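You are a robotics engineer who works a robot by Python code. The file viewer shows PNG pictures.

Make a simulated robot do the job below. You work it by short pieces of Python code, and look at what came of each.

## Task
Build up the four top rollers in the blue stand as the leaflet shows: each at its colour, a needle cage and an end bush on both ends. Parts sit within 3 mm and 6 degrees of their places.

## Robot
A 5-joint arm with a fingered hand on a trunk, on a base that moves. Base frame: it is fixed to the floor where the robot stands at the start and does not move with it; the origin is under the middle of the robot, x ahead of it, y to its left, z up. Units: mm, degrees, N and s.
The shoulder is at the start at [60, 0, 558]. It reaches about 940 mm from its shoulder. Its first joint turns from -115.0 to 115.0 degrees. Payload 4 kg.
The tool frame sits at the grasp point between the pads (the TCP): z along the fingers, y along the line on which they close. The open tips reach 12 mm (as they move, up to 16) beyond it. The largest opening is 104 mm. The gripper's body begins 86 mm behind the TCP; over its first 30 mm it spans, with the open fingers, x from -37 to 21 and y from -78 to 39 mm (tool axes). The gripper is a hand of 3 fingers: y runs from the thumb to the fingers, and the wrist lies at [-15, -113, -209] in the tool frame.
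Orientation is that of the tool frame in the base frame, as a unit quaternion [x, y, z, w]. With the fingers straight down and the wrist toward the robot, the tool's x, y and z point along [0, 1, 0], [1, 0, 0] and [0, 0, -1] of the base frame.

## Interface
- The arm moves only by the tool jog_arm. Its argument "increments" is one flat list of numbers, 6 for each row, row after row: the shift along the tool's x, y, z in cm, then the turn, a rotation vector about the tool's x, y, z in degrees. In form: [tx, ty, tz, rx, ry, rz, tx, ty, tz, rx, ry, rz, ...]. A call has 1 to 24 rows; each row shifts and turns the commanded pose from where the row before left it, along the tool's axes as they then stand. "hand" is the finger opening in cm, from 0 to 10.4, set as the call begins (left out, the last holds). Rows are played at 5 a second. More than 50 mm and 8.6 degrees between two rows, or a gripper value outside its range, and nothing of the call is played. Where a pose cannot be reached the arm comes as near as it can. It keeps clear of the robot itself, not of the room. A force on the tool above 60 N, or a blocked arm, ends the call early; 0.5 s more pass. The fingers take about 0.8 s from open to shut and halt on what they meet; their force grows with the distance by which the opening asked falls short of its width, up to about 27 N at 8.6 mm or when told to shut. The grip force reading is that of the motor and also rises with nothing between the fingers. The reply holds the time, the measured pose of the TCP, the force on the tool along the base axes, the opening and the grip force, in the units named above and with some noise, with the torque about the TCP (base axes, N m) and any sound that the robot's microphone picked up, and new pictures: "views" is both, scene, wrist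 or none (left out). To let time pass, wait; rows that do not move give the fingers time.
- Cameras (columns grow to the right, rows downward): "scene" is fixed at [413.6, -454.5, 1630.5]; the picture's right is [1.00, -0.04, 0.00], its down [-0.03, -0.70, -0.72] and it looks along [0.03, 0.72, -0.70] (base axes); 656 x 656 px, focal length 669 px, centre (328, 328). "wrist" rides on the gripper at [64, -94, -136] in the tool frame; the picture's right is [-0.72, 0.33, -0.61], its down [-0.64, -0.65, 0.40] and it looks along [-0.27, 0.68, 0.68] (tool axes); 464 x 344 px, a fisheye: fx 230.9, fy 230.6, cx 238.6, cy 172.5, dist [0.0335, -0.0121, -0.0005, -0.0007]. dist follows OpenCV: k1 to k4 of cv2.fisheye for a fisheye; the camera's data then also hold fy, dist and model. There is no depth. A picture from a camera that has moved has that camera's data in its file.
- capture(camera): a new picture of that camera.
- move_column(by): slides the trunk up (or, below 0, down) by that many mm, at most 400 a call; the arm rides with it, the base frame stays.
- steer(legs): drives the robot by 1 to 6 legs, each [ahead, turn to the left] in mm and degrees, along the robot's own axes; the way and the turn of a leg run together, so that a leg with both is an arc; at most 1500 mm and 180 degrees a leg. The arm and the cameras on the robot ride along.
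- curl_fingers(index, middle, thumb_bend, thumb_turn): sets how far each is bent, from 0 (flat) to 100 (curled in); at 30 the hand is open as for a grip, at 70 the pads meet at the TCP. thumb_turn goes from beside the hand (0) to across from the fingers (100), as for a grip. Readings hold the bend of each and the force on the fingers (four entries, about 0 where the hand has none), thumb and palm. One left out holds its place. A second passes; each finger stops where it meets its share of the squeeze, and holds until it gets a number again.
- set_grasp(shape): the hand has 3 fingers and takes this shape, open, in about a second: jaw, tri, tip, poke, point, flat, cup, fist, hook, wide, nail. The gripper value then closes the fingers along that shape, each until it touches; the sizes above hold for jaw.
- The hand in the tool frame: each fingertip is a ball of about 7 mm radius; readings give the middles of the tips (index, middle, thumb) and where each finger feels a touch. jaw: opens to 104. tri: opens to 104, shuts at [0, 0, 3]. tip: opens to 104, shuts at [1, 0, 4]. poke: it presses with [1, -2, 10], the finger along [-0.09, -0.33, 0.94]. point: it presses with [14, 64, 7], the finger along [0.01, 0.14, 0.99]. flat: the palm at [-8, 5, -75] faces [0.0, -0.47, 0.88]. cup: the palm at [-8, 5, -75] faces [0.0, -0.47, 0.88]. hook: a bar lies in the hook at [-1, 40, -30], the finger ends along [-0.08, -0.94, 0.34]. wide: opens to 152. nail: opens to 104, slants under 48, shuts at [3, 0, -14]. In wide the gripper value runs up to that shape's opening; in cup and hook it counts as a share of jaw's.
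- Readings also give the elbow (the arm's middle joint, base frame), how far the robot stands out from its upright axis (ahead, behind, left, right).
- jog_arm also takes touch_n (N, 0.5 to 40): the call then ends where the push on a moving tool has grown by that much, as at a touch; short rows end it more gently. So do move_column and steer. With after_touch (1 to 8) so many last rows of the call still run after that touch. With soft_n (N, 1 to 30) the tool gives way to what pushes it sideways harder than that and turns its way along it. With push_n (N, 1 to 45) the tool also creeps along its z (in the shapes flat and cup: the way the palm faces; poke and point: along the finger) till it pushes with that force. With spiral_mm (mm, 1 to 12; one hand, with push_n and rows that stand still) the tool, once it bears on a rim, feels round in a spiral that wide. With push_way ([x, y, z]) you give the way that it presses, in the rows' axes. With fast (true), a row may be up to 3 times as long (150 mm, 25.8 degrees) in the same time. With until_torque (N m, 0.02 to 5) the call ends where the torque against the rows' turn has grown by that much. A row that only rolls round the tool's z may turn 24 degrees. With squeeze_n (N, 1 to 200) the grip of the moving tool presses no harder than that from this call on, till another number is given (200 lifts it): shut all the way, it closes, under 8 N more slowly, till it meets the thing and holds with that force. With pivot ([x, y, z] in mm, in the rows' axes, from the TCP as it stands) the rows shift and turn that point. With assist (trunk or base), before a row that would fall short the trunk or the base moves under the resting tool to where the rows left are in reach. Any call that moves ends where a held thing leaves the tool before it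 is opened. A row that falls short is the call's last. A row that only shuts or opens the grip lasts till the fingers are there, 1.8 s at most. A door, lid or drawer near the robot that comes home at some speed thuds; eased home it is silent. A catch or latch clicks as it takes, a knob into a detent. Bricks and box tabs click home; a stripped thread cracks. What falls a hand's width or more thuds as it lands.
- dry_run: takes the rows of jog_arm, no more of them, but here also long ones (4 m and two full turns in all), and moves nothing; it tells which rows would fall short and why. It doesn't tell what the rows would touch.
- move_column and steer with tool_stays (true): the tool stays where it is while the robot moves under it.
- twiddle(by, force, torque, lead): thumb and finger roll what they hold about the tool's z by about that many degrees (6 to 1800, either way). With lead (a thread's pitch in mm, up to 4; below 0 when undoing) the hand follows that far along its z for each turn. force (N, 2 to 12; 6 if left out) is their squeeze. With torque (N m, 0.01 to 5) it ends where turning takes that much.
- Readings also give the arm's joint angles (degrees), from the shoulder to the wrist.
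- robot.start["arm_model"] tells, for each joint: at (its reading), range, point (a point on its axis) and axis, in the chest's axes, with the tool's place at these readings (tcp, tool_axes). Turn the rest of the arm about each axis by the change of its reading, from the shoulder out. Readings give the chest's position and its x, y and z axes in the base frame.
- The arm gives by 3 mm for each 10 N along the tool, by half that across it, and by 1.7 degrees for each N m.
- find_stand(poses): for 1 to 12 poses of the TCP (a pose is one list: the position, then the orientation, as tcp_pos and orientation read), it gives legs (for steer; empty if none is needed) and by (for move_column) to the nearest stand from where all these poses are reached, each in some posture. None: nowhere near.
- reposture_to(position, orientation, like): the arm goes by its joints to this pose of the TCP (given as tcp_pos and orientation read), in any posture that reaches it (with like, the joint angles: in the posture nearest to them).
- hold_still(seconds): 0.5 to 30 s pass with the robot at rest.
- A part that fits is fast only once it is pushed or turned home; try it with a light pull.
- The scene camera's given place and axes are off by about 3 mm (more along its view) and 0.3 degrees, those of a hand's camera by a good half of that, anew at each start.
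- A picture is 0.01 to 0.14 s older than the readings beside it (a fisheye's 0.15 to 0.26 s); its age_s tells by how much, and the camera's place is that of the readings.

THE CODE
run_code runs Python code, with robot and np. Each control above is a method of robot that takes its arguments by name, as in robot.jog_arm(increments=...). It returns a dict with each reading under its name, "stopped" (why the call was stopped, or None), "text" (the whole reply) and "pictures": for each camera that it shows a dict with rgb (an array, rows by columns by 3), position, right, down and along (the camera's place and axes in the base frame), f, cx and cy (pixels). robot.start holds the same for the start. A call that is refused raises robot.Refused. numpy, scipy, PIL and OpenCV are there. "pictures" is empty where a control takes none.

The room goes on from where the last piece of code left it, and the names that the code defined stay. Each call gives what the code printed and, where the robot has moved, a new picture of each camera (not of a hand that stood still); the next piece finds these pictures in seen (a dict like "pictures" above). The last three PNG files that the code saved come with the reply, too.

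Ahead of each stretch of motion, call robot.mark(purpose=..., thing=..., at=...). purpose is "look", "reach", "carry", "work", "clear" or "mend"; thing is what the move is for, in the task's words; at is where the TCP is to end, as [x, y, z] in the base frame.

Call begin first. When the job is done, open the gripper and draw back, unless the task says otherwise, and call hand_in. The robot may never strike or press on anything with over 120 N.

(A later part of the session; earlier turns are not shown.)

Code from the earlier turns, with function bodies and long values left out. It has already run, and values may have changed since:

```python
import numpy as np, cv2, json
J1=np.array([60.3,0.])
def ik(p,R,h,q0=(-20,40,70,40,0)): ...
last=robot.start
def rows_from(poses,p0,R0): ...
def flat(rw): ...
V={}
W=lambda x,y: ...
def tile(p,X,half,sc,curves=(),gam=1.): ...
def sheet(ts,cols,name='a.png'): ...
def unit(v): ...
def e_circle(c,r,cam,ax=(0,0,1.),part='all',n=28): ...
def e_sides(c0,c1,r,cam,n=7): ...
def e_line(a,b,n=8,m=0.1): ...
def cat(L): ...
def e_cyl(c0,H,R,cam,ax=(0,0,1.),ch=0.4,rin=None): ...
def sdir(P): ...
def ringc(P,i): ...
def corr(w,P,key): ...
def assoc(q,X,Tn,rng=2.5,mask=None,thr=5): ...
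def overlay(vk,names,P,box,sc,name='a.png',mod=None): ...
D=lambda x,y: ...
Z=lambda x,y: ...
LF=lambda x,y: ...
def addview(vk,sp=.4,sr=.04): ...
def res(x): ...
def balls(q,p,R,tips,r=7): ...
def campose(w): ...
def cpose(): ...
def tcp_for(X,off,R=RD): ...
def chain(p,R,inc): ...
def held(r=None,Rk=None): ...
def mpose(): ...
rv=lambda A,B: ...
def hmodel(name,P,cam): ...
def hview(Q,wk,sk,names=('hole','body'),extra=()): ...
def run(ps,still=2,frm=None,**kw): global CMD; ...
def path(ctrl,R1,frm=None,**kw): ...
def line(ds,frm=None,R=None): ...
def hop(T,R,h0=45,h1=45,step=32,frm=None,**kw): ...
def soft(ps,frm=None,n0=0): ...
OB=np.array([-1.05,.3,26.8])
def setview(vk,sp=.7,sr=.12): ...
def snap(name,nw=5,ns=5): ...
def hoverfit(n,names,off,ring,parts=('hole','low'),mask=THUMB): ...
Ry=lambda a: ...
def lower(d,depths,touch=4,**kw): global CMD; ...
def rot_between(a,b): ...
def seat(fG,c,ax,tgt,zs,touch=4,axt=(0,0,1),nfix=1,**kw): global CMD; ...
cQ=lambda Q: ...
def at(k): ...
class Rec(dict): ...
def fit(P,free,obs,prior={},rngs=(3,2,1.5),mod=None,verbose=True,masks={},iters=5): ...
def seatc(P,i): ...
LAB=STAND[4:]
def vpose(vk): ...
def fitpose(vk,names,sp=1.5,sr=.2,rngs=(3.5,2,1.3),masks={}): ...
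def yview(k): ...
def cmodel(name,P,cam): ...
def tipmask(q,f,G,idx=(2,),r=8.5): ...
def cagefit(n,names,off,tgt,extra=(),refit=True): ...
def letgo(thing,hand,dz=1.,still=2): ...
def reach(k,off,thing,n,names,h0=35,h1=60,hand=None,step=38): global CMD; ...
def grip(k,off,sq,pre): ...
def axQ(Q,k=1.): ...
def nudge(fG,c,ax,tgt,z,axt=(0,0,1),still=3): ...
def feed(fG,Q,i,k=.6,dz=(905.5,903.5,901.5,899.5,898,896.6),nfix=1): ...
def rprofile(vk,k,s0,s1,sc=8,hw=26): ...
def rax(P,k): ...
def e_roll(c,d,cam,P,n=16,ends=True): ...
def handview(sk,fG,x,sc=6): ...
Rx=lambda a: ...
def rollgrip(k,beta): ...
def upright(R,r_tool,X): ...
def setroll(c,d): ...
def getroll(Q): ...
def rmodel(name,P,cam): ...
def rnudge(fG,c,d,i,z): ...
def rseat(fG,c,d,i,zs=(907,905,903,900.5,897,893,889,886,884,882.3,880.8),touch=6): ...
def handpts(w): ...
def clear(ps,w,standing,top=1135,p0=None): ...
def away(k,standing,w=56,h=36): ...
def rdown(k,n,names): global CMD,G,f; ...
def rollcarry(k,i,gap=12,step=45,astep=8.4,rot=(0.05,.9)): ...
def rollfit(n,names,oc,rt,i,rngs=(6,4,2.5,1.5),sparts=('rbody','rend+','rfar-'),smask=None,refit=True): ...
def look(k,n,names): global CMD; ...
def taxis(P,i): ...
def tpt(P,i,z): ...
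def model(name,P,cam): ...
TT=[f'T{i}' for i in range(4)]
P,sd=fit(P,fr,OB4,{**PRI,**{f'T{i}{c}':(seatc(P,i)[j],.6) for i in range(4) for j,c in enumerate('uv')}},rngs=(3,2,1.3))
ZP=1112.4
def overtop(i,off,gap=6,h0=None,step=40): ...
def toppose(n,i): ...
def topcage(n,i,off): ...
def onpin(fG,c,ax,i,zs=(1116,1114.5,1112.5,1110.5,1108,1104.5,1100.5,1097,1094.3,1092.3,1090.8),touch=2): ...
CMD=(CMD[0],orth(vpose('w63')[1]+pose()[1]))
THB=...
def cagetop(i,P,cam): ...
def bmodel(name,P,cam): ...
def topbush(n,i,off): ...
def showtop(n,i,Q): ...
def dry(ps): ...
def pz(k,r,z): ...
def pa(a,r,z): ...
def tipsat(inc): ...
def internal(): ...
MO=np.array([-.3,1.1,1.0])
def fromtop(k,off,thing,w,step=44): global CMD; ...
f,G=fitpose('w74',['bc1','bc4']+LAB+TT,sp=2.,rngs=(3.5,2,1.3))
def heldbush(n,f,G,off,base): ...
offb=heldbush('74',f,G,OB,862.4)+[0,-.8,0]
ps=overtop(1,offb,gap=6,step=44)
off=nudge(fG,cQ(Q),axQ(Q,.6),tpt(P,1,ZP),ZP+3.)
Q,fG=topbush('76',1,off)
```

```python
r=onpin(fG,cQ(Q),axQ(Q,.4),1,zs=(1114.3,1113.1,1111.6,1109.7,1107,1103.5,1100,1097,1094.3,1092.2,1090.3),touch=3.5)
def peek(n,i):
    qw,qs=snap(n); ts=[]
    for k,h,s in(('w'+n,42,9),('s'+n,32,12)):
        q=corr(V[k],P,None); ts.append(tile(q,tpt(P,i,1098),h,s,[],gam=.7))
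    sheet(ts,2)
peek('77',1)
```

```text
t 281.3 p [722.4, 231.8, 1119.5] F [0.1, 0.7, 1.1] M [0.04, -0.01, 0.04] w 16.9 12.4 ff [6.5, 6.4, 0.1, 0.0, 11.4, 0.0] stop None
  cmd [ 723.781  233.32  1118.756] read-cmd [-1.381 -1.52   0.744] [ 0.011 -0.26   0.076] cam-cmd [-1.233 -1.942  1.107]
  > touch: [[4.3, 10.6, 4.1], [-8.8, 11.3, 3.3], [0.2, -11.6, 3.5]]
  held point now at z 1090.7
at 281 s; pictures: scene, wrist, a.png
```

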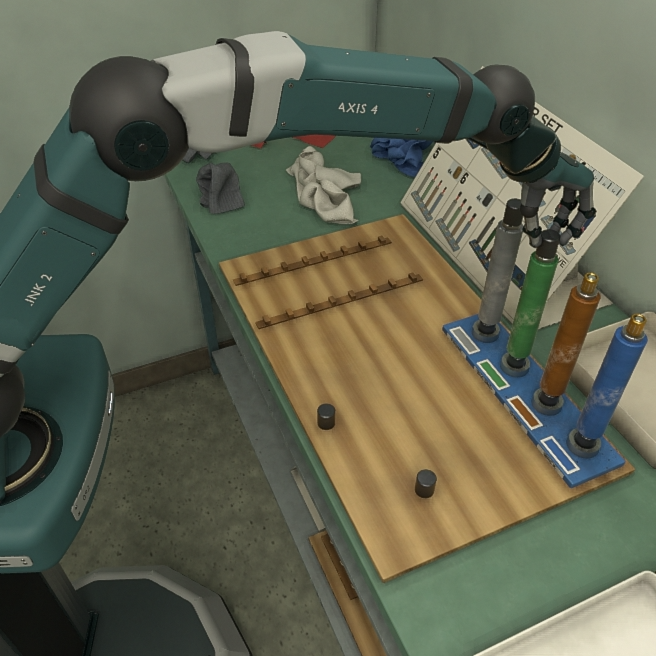

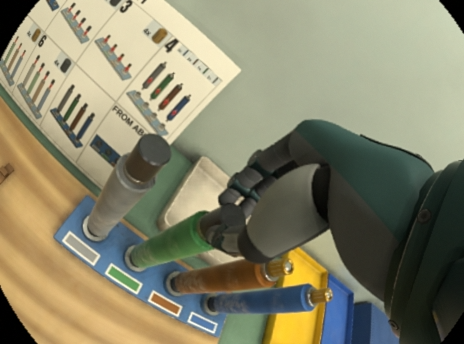

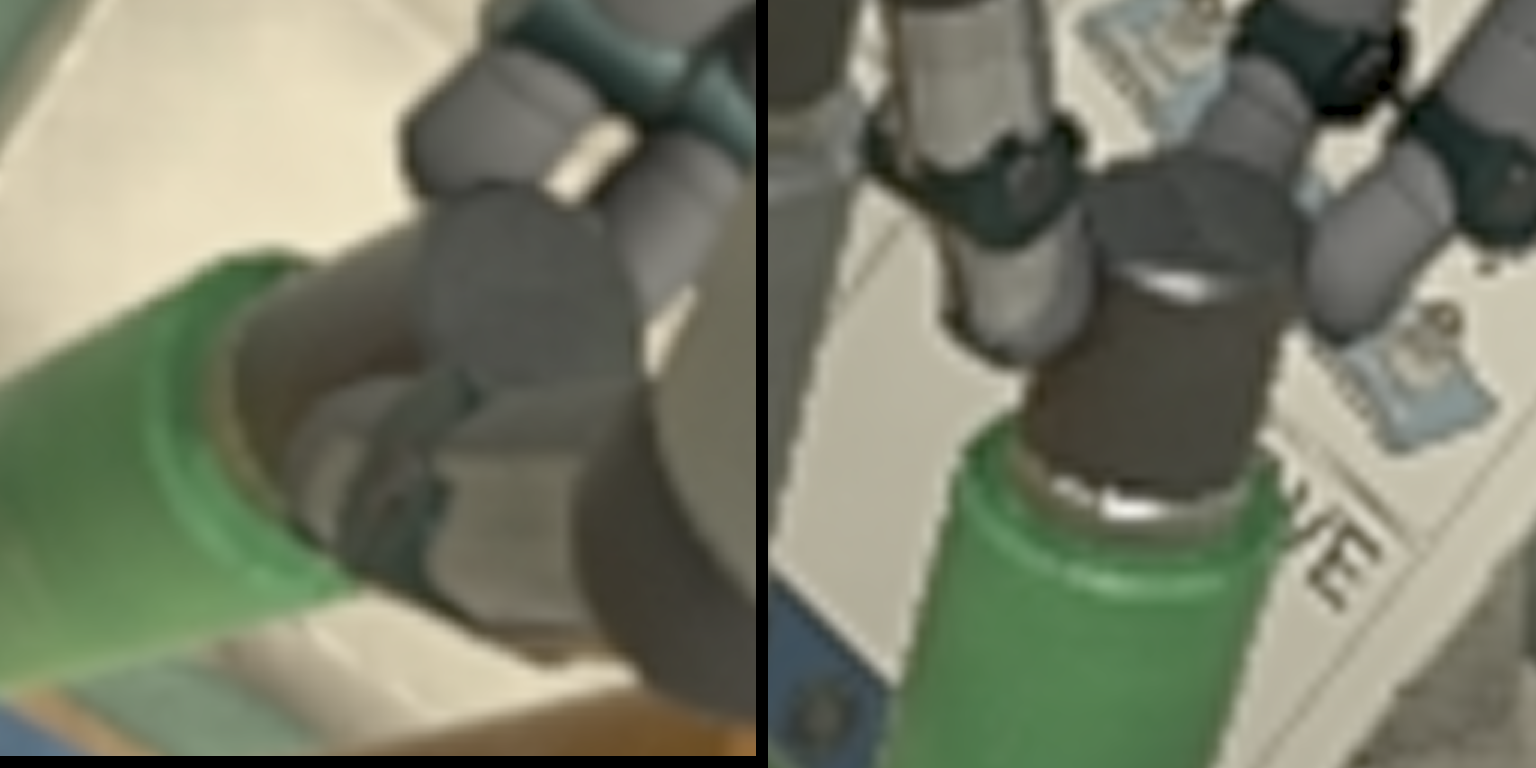

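```python
def planfrom(k,off,w,step=44,out=0):
    T,R=tcp_for(at(k),off); p0,R0=CMD; rad=unit(np.r_[p0[:2]-J1,0]); rT=unit(np.r_[T[:2]-J1,0])
    ps=path([p0+[0,0,70],p0+[0,0,90],p0+[0,0,75]-rad*90,np.r_[T[:2],1150]+rT*out,np.r_[T[:2],1020]+rT*out*.15,T+[0,0,60],T],R,step=step)
    cl=clear(ps,w,range(4),top=ZP+9); h=last['chest position'][2]+1.3; q=ik(p0,R0,h,(-10,40,60,50,0))[0]; qq=[]
    for p,Rk in ps: q,e=ik(p,Rk,h,q); qq.append(q)
    pi_,Ri=internal(); frm=(pi_+MO,Ri); print('internal-cmd',frm[0]-p0,rv(Ri,R0))
    t=robot.dry_run(increments=flat(rows_from(ps,*frm)))['text']; print(len(ps),[c_[0] for c_ in cl],[(p-p0).round().tolist() for p,_ in ps[:4]],[(p-T).round(1).tolist() for p,_ in ps[-4:]],np.min(qq,0).round(),np.max(qq,0).round(),t.split('\n')[0])
    assert 'every row' in t and len(ps)<=20 and min(c_[0] for c_ in cl[2:])>=12
    return ps,frm,T
ps,frm,T=planfrom('bc1',OB,42,out=70)
letgo('end bush on the green roller',4.2,0,2)
robot.mark(purpose='reach',thing='end bush for the brown roller',at=T.tolist())
run(soft(ps),still=3,frm=frm)
look('bc1','78',['bc1','bc4']+LAB+TT)
```

```text
internal-cmd [-1.795  0.345  0.608] [0.179 0.062 0.362]
15 [3, 18, 39, 49, 53, 71, 92, 118, 144, 171, 193, 210, 221, 226, 229] [[-0.0, -0.0, 21.0], [-5.0, -2.0, 46.0], [-29.0, -9.0, 63.0], [-63.0, -20.0, 60.0]] [[10.5, 3.7, 77.4], [3.5, 1.3, 46.8], [0.6, 0.2, 20.5], [0.0, 0.0, 0.0]] [-19.  -0.  63. -18.  -3.] [-18.  35. 144.  43.  -0.] every row is in reach
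t 282.7 p [722.4, 231.8, 1119.2] F [0.6, 0.0, 0.3] M [0.02, 0.0, 0.04] w 41.6 0.0 ff [0.1, 0.0, 0.0, 0.0, 0.0, 0.0] stop None
  cmd [ 723.781  233.32  1118.756] read-cmd [-1.381 -1.52   0.444] [ 0.011 -0.26   0.076] cam-cmd [-1.286 -2.066  0.863]
  > mean force: [0.02, 0.26, 0.28]
t 286.6 p [433.8, 143.2, 889.0] F [0.0, 0.5, -1.0] M [-0.01, -0.01, 0.02] w 41.6 0.0 ff [0.1, 0.0, 0.1, 0.0, 0.1, 0.0] stop None
  cmd [433.328 143.45  889.26 ] read-cmd [ 0.472 -0.25  -0.26 ] [-0.04  -0.253  0.093] cam-cmd [ 0.433 -0.874  0.652]
  > mean force: [0.16, -0.03, -0.12]
{'w78': (268, 0.17)}
fit-cmd [-0.23   0.305  1.448] [-0.109  0.035 -0.012] read-fit [ 0.702 -0.555 -1.708] part in tool [-1.367  0.453 28.25 ]
at 287 s; pictures: scene, wrist, a.png
```

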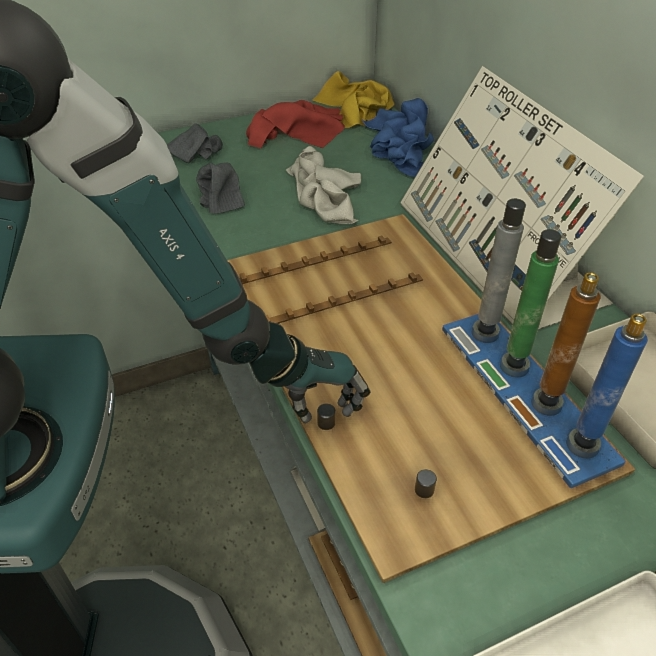

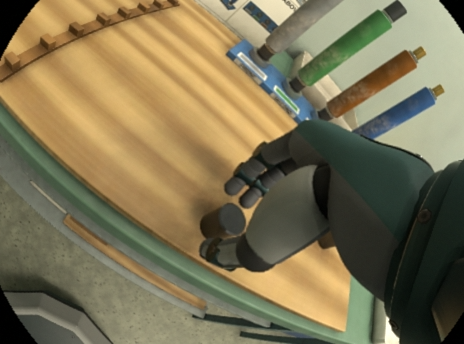

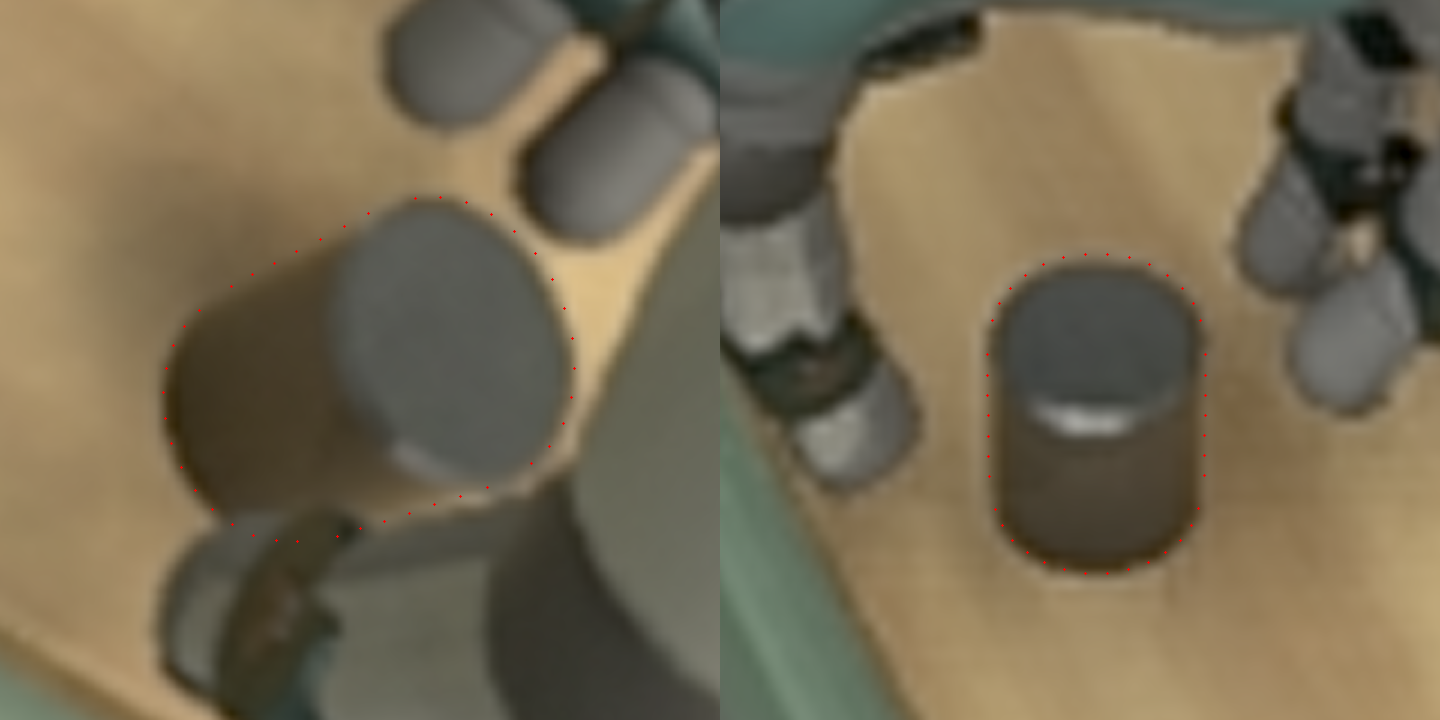

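```python
grip('bc1',OB,12,3.4)
assert 16<last['gripper_width']<26 and len(last['touch'])==3
qw,qs=snap('79'); f,G=fitpose('w79',LAB+TT,sp=2.,rngs=(3.5,2,1.3))
offb=heldbush('79',f,G,OB,862.4)+[0,-.5,.5]
assert np.linalg.norm(offb-OB)<4
def carrytop(i,offb,thing,gap=6,step=44):
    T,R=tcp_for(tpt(P,i,ZP+gap),offb); p0,R0=CMD; rad=unit(np.r_[T[:2]-J1,0]); zt=T[2]+32; r0=unit(np.r_[p0[:2]-J1,0])
    up=np.r_[p0[:2],zt]+r0*max(0,500-np.linalg.norm(p0[:2]-J1))*.7
    ps=path([np.r_[p0[:2],(p0[2]+zt)/2],up,(up+T)/2*[1,1,0]+[0,0,zt+12],T+[0,0,38]-rad*25,T+[0,0,30],T],R,step=step)
    h=last['chest position'][2]+1.3; q=ik(p0,R0,h,(-10,10,120,10,0))[0]; qq=[]
    for p,Rk in ps: q,e=ik(p,Rk,h,q); qq.append(q)
    cl=clear(ps,24,range(4),top=ZP+9)
    low=[(round(min(np.linalg.norm((p-tpt(P,j,1100))[:2]) for j in range(4))),round(p[2]-offb[2]-ZP)) for p,_ in ps]
    pi_,Ri=internal(); frm=(pi_+[-.2,1.,.5],Ri); print('internal-cmd',frm[0]-p0,rv(Ri,R0))
    t=robot.dry_run(increments=flat(rows_from(ps,*frm)))['text']; print(len(ps),np.min(qq,0).round(),np.max(qq,0).round(),[c_[0] for c_ in cl],low,t.split('\n')[0])
    assert 'every row' in t and len(ps)<=20 and min(c_[0] for c_ in cl)>=10 and all(z>=15 or d>70 or d<6 for d,z in low)
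    robot.mark(purpose='carry',thing=thing,at=tcp_for(tpt(P,i,1091),offb)[0].tolist())
    return run(soft(ps),still=3,frm=frm)
carrytop(2,offb,'end bush onto the brown roller')
snap('80'); Q,fG=topbush('80',2,offb)
```

```text
t 287.5 p [434.5, 142.2, 887.9] F [-0.4, -0.1, -0.8] M [0.01, 0.01, 0.04] w 33.1 0.0 ff [0.0, 0.1, 0.0, 0.1, 0.3, 0.1] stop None
  cmd [433.328 143.45  889.26 ] read-cmd [ 1.172 -1.25  -1.36 ] [-0.133 -0.186  0.093] cam-cmd [ 0.634 -2.283 -2.304]
t 288.9 p [434.5, 142.2, 887.9] F [-0.5, 0.3, 0.6] M [0.0, 0.01, -0.03] w 17.8 8.3 ff [5.6, 3.3, 0.1, 0.1, 7.8, 0.0] stop None
  cmd [433.328 143.45  889.26 ] read-cmd [ 1.172 -1.25  -1.36 ] [-0.133 -0.186  0.093] cam-cmd [ 0.552 -2.283 -2.29 ]
  > mean force: [0.06, -0.03, 0.3]
  > touch: [[3.3, 11.8, 4.7], [-8.8, 12.4, 3.1], [-2.1, -11.6, 3.9]]
(array([-3.3,  1. ]), np.float64(12.65714646179919), array([4.7, 3.1, 3.9]))
{'w79': (246, 0.17)}
{'w79': (42, 0.38), 's79': (57, 0.11)}
{'hx': (434.65, 0.2), 'hy': (142.33, 0.23), 'hz': (862.09, 0.17), 'ha': (-0.13, 0.84), 'hb': (-1.39, 0.97)} in tool [-1.022  2.307 27.108]
internal-cmd [ 0.997 -0.727 -2.094] [-0.015 -0.003  0.001]
15 [-19.  -2.  57. -14.  -0.] [-12.  39. 144.  49.  -0.] [234, 232, 226, 217, 203, 183, 158, 134, 112, 89, 70, 50, 41, 31, 13] [(304, -230), (302, -204), (297, -174), (287, -140), (273, -104), (253, -69), (227, -37), (196, -9), (162, 12), (129, 26), (100, 34), (64, 37), (33, 34), (10, 24), (2, 6)] every row is in reach
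t 292.7 p [753.5, 155.2, 1145.5] F [0.5, 0.0, -0.3] M [0.01, -0.01, 0.01] w 18.0 11.8 ff [6.9, 4.9, 0.0, 0.1, 10.4, 0.0] stop None
  cmd [ 753.312  157.937 1146.008] read-cmd [ 0.188 -2.737 -0.508] [-0.25   0.056  0.146] cam-cmd [-0.748 -1.878 -0.028]
  > mean force: [0.01, -0.01, -0.86]
  > touch: [[2.7, 11.9, 4.4], [-9.1, 11.4, 4.6], [-1.1, -11.9, 3.0]]
{'w80': (412, 0.19), 's80': (64, 0.32)}
top moved [-0.269  0.255  0.   ]
hand fit-cmd [-0.242 -0.834  0.637] [-0.261 -0.014 -0.083] read-fit [ 0.43  -1.903 -1.145]
{'w80': (46, 0.24), 's80': (50, 0.15)}
{'hx': (753.65, 0.24), 'hy': (156.13, 0.16), 'hz': (1119.34, 0.17), 'ha': (4.0, 1.09), 'hb': (-1.04, 0.74)} in tool [-0.944  0.395 27.309] target-held [ 1.379  1.414 -6.94 ] pred [-0.02   1.21  -6.641]
at 293 s; pictures: scene, wrist, a.png, b.png
```

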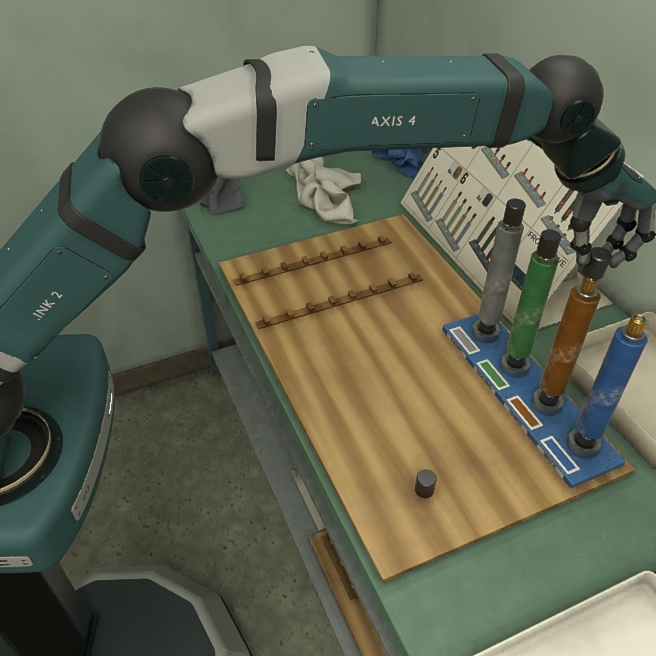

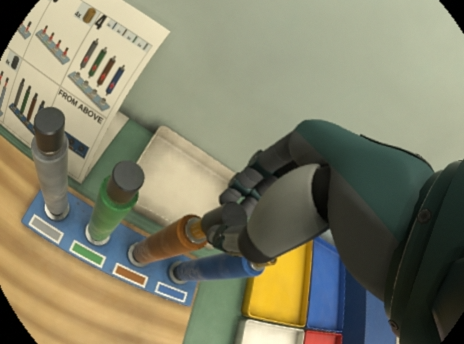

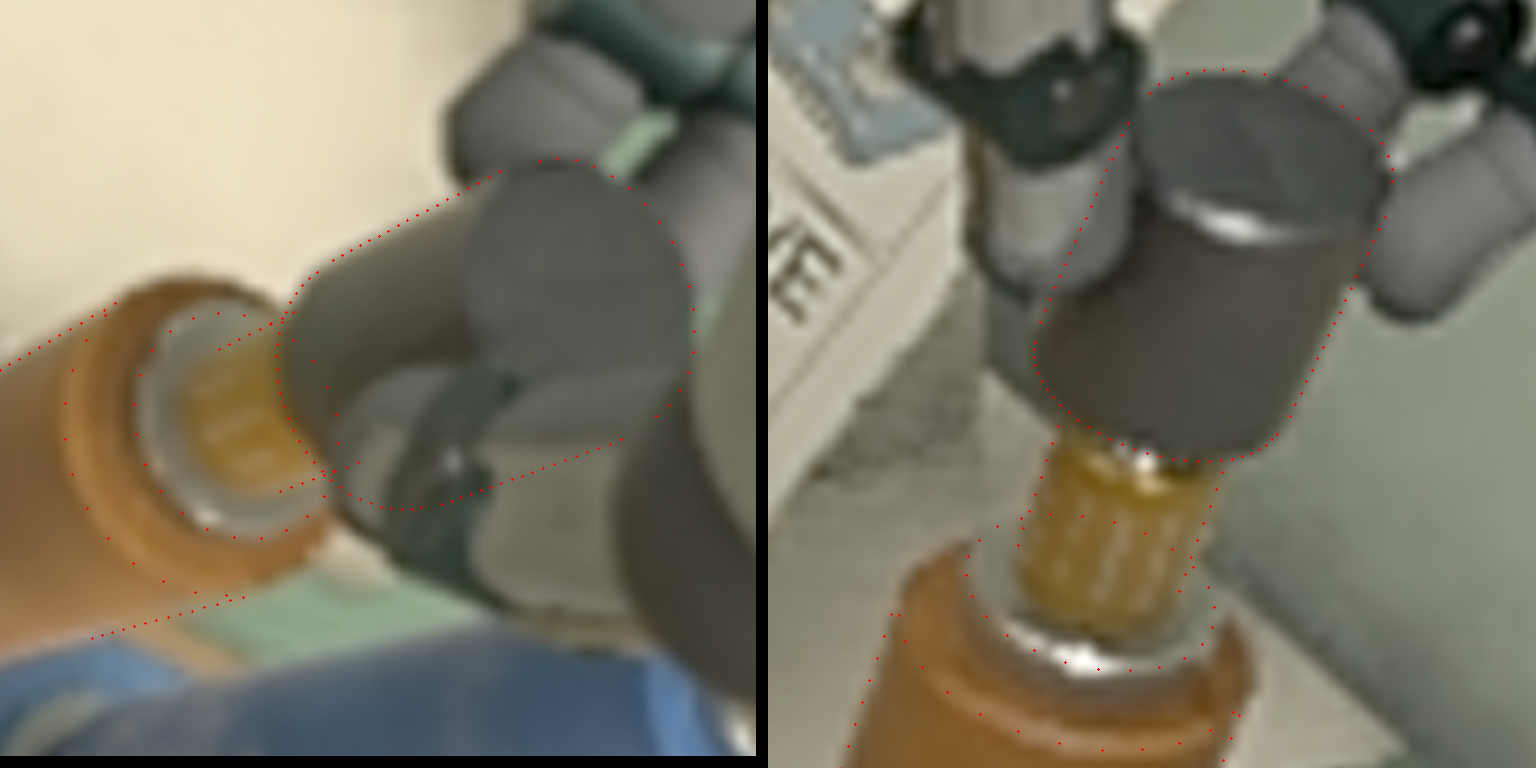

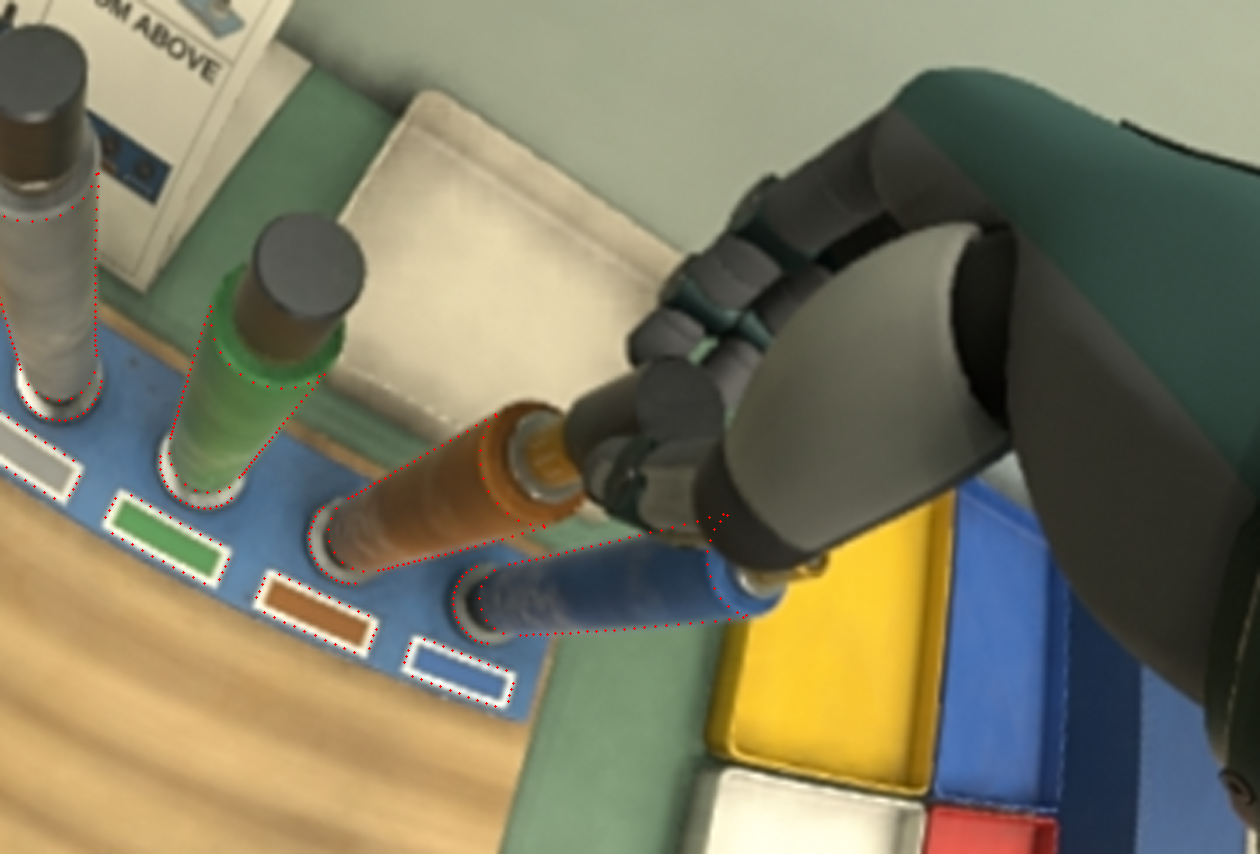

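```python
r=seat(fG,cQ(Q),axQ(Q,.75),tpt(P,2,ZP),(1118,1116.7,1115.4,1114.2,1113,1111.6,1109.7,1107,1103.5,1100,1097,1094.3,1092.2,1090.3),touch=3.5,nfix=3)
peek('81',2)
```

```text
t 295.9 p [751.4, 159.3, 1116.9] F [0.2, 0.1, 0.2] M [0.0, 0.0, -0.01] w 18.3 12.0 ff [6.9, 6.0, 0.1, 0.1, 10.8, 0.0] stop None
  cmd [ 752.969  158.805 1117.522] read-cmd [-1.569  0.495 -0.622] [ 0.384  0.128 -0.401] cam-cmd [-0.46  -0.756  0.079]
  > touch: [[3.2, 11.4, 2.9], [-8.4, 11.0, 2.7], [-0.8, -12.4, 2.7]]
  held point now at z 1090.8
at 296 s; pictures: scene, wrist, a.png
```

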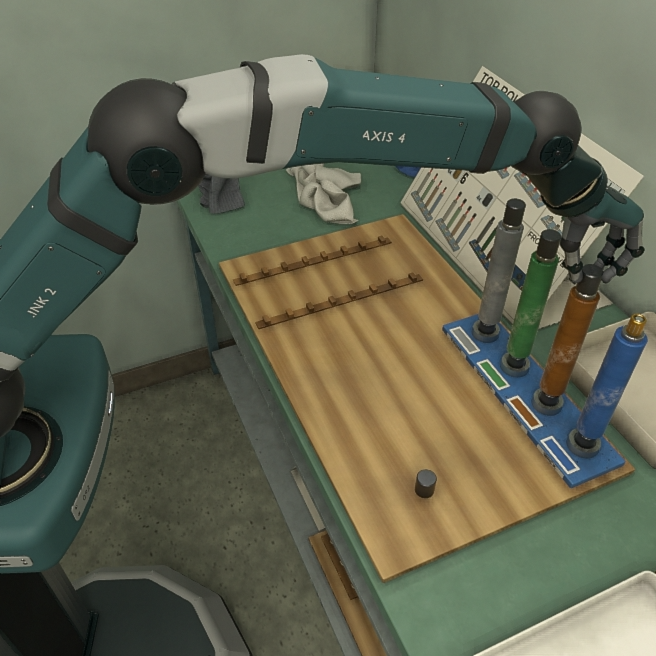

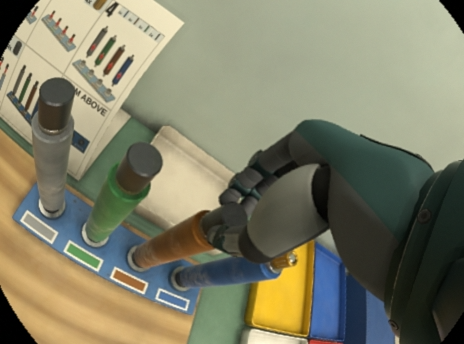

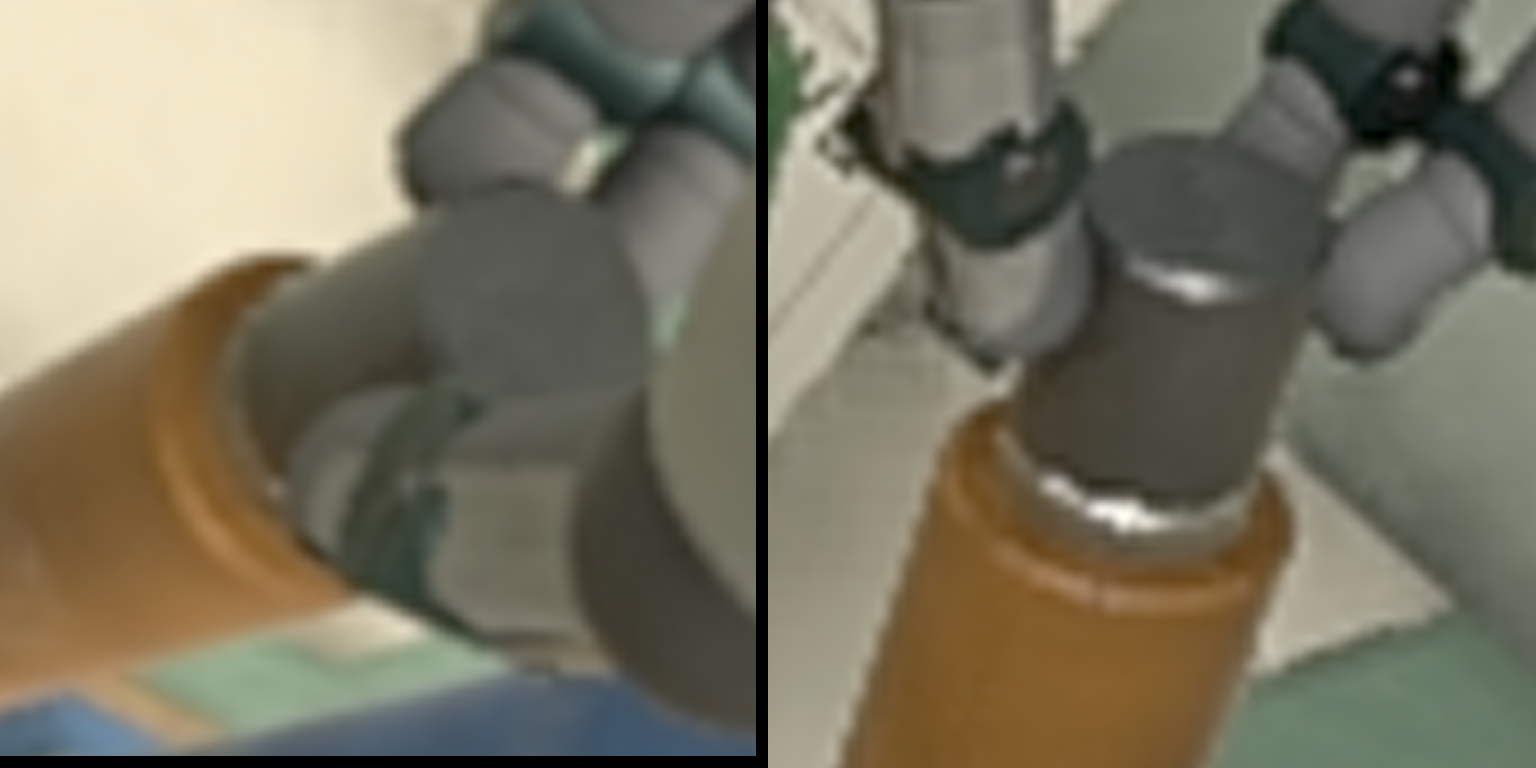

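```python
ps,frm,T=planfrom('bc4',OB,42)
letgo('end bush on the brown roller',4.2,0,2)
robot.mark(purpose='reach',thing='end bush for the blue roller',at=T.tolist())
run(soft(ps),still=3,frm=frm)
look('bc4','82',['bc4']+LAB+TT)
```

```text
internal-cmd [-0.454  1.269  0.07 ] [0.259 0.007 0.069]
14 [2, 16, 38, 47, 50, 66, 86, 106, 127, 142, 150, 154, 155, 156] [[-0.0, -0.0, 21.0], [-5.0, -2.0, 47.0], [-28.0, -12.0, 63.0], [-60.0, -30.0, 59.0]] [[2.0, 1.9, 79.2], [0.4, 0.4, 47.3], [0.0, 0.0, 20.5], [0.0, 0.0, 0.0]] [-12.   9.  60.  -9.  -2.] [ -1.  36. 125.  45.  -0.] every row is in reach
t 297.2 p [752.1, 158.8, 1115.6] F [0.6, 0.1, 1.1] M [0.03, -0.01, -0.01] w 42.3 0.1 ff [0.0, 0.1, 0.0, 0.1, 0.0, 0.0] stop None
  cmd [ 752.969  158.805 1117.522] read-cmd [-0.869 -0.005 -1.922] [ 0.294  0.199 -0.404] cam-cmd [-0.269  0.926 -1.123]
  > mean force: [0.13, -0.04, 0.21]
t 301.1 p [557.8, 25.7, 886.8] F [0.3, 0.2, 0.6] M [-0.04, -0.01, -0.02] w 42.3 0.1 ff [0.1, 0.0, 0.1, 0.0, 0.0, 0.1] stop None
  cmd [558.819  28.017 889.26 ] read-cmd [-1.019 -2.317 -2.46 ] [-0.082  0.08  -0.189] cam-cmd [-1.526 -2.1   -0.371]
  > mean force: [0.36, -0.31, -0.06]
{'w82': (185, 0.23)}
fit-cmd [-1.658 -1.384  0.048] [ 0.058  0.4   -0.171] read-fit [ 0.639 -0.933 -2.508] part in tool [ 0.264  2.179 26.834]
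at 301 s; pictures: scene, wrist, a.png
```

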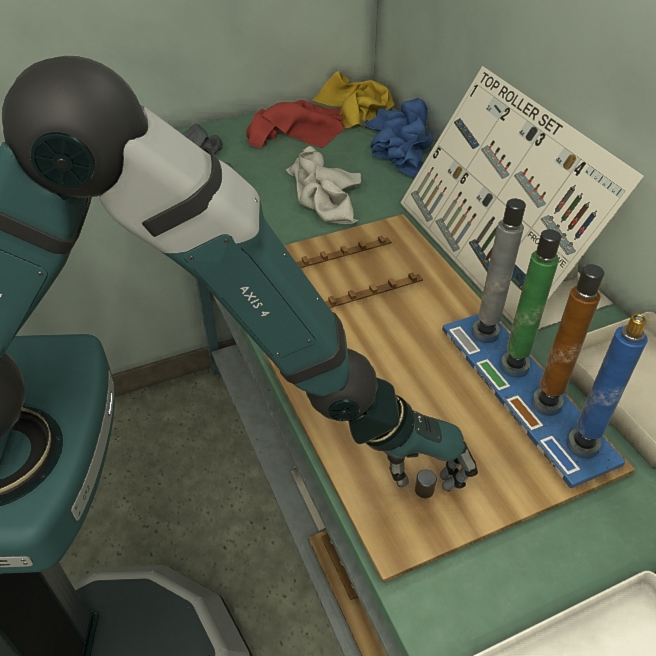

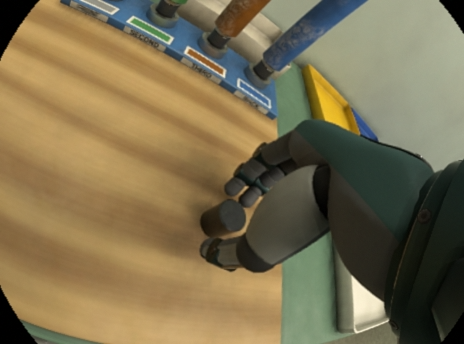

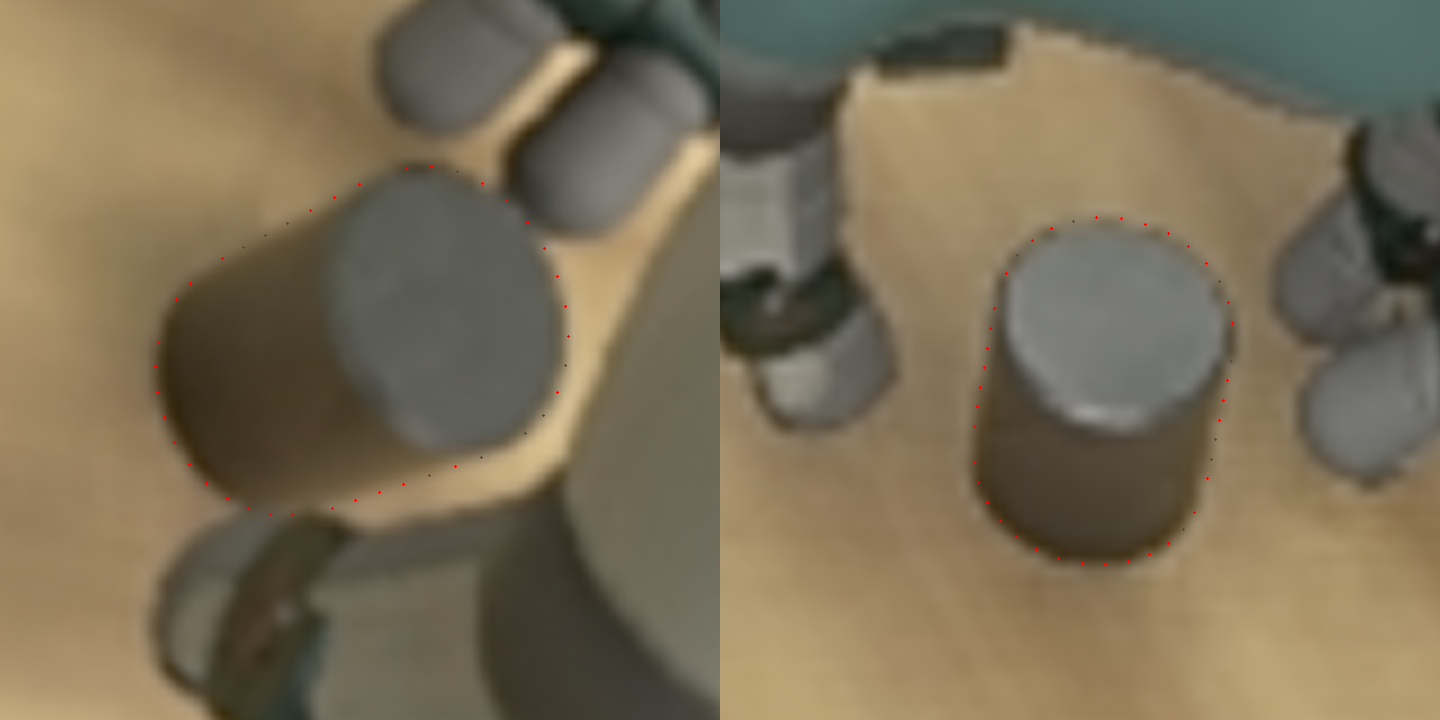

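```python
grip('bc4',OB,12,3.4)
assert 16<last['gripper_width']<26 and len(last['touch'])==3
qw,qs=snap('83'); f,G=fitpose('w83',LAB+TT,sp=2.,rngs=(3.5,2,1.3))
offb=heldbush('83',f,G,OB,862.4)+[0,-1.,.4]
assert np.linalg.norm(offb-OB)<4
carrytop(3,offb,'end bush onto the blue roller')
snap('84'); Q,fG=topbush('84',3,offb)
```

```text
t 302.0 p [560.9, 26.9, 887.9] F [0.7, 0.6, -0.3] M [-0.03, -0.01, 0.02] w 35.0 0.1 ff [0.1, 0.1, 0.0, 0.0, 0.0, 0.0] stop None
  cmd [558.819  28.017 889.26 ] read-cmd [ 2.081 -1.117 -1.36 ] [ 0.     0.    -0.189] cam-cmd [ 1.185 -0.643 -0.419]
t 304.2 p [560.7, 26.9, 887.8] F [0.3, -0.9, 0.0] M [-0.01, 0.0, -0.01] w 19.8 10.7 ff [4.6, 3.8, 0.0, 0.1, 8.3, 0.0] stop None
  cmd [558.819  28.017 889.26 ] read-cmd [ 1.881 -1.117 -1.46 ] [ 0.     0.    -0.189] cam-cmd [ 1.086 -0.642 -0.518]
  > mean force: [-0.04, 0.12, 0.03]
  > touch: [[4.0, 12.4, 4.5], [-9.0, 12.8, 3.8], [-0.7, -11.3, 2.2]]
(array([-2.843,  1.441]), np.float64(12.920109908644594), array([4.5, 3.8, 2.2]))
{'w83': (166, 0.23)}
{'w83': (42, 0.27), 's83': (57, 0.15)}
{'hx': (561.11, 0.18), 'hy': (26.35, 0.19), 'hz': (862.05, 0.17), 'ha': (-2.63, 0.8), 'hb': (0.34, 0.87)} in tool [-2.231  1.885 26.854]
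internal-cmd [ 1.739  1.44  -0.726] [0.    0.006 0.011]
13 [-6.  8. 49. -6. -0.] [ -1.  43. 125.  52.  -0.] [161, 160, 159, 155, 146, 131, 115, 95, 73, 51, 42, 32, 13] [(233, -229), (233, -201), (231, -167), (227, -129), (219, -89), (203, -48), (178, -13), (144, 14), (106, 30), (69, 36), (35, 35), (9, 25), (2, 6)] every row is in reach
t 308.1 p [783.6, 83.5, 1145.2] F [0.4, 0.1, -1.4] M [0.02, 0.0, 0.01] w 19.2 11.8 ff [6.9, 5.4, 0.1, 0.0, 10.0, 0.0] stop None
  cmd [ 784.29    85.076 1145.654] read-cmd [-0.69  -1.576 -0.454] [ 0.     0.    -0.086] cam-cmd [-0.444 -2.297  0.333]
  > mean force: [-0.02, 0.09, -1.08]
  > touch: [[2.7, 12.0, 3.9], [-9.4, 13.6, 3.4], [-0.3, -10.9, 2.9]]
{'w84': (386, 0.2), 's84': (63, 0.07)}
top moved [0.046 0.398 0.   ]
hand fit-cmd [-1.547 -1.599 -0.018] [-0.064  0.077 -0.337] read-fit [ 0.857  0.024 -0.436]
{'w84': (39, 0.15), 's84': (41, 0.34)}
{'hx': (783.96, 0.24), 'hy': (81.15, 0.17), 'hz': (1118.68, 0.18), 'ha': (0.49, 1.16), 'hb': (-1.15, 0.83)} in tool [-2.397  1.044 26.954] target-held [ 1.463  2.174 -6.283] pred [ 1.637  2.023 -5.983]
at 308 s; pictures: scene, wrist, a.png, b.png
```

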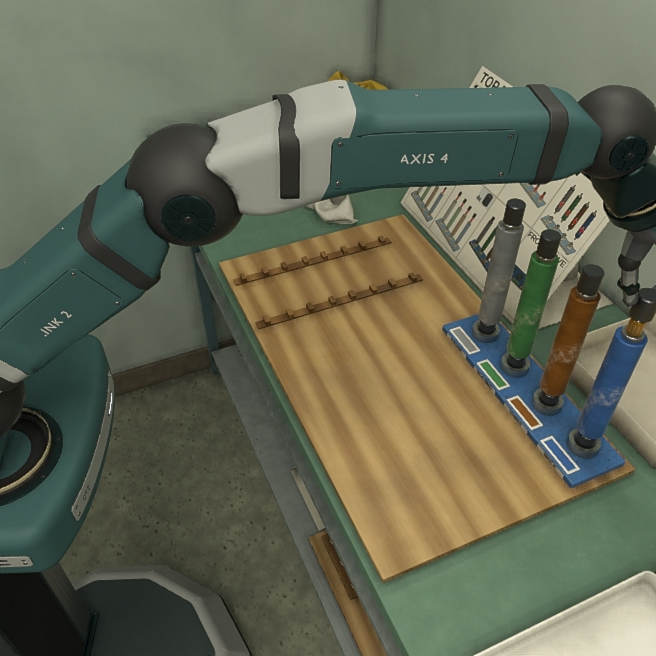

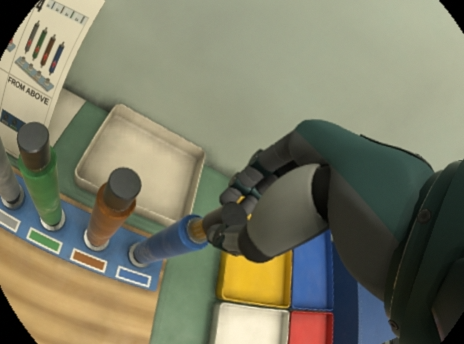

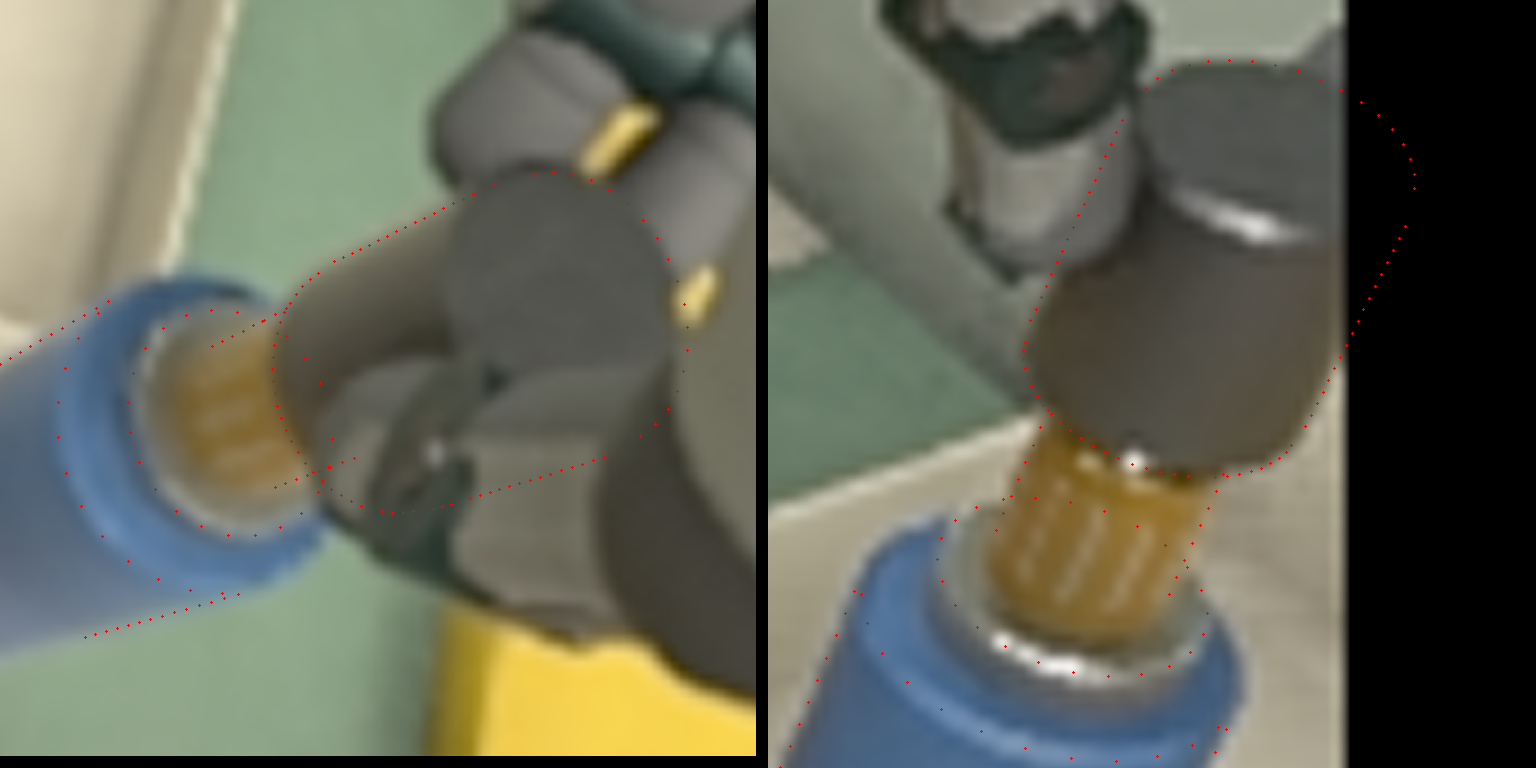

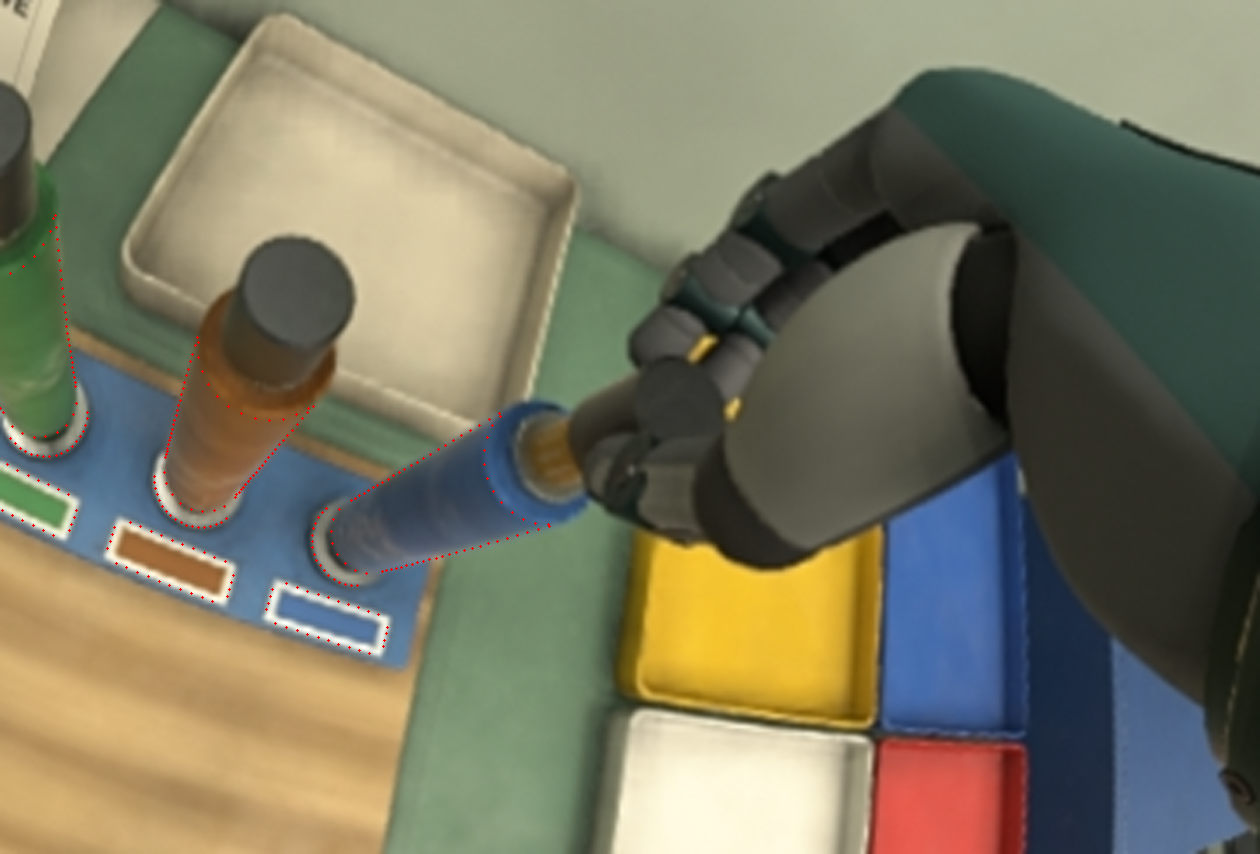

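```python
r=seat(fG,cQ(Q),axQ(Q,.6),tpt(P,3,ZP),(1117.5,1116.3,1115.2,1114.1,1113,1111.6,1109.7,1107,1103.5,1100,1097,1094.3,1092.2,1090.3),touch=3.5,nfix=2)
peek('85',3)
```

```text
t 311.2 p [784.9, 86.5, 1118.0] F [-0.7, 0.1, 1.1] M [0.0, 0.04, -0.01] w 19.2 12.2 ff [6.3, 4.9, 0.0, 0.0, 10.3, 0.1] stop None
  cmd [ 783.999   85.94  1117.216] read-cmd [0.901 0.56  0.784] [ 0.046 -0.209 -0.02 ] cam-cmd [ 1.534 -0.343  0.675]
  > touch: [[3.6, 11.6, 3.0], [-8.3, 12.9, 4.2], [0.4, -11.1, 2.9]]
  held point now at z 1091.5
at 311 s; pictures: scene, wrist, a.png
```

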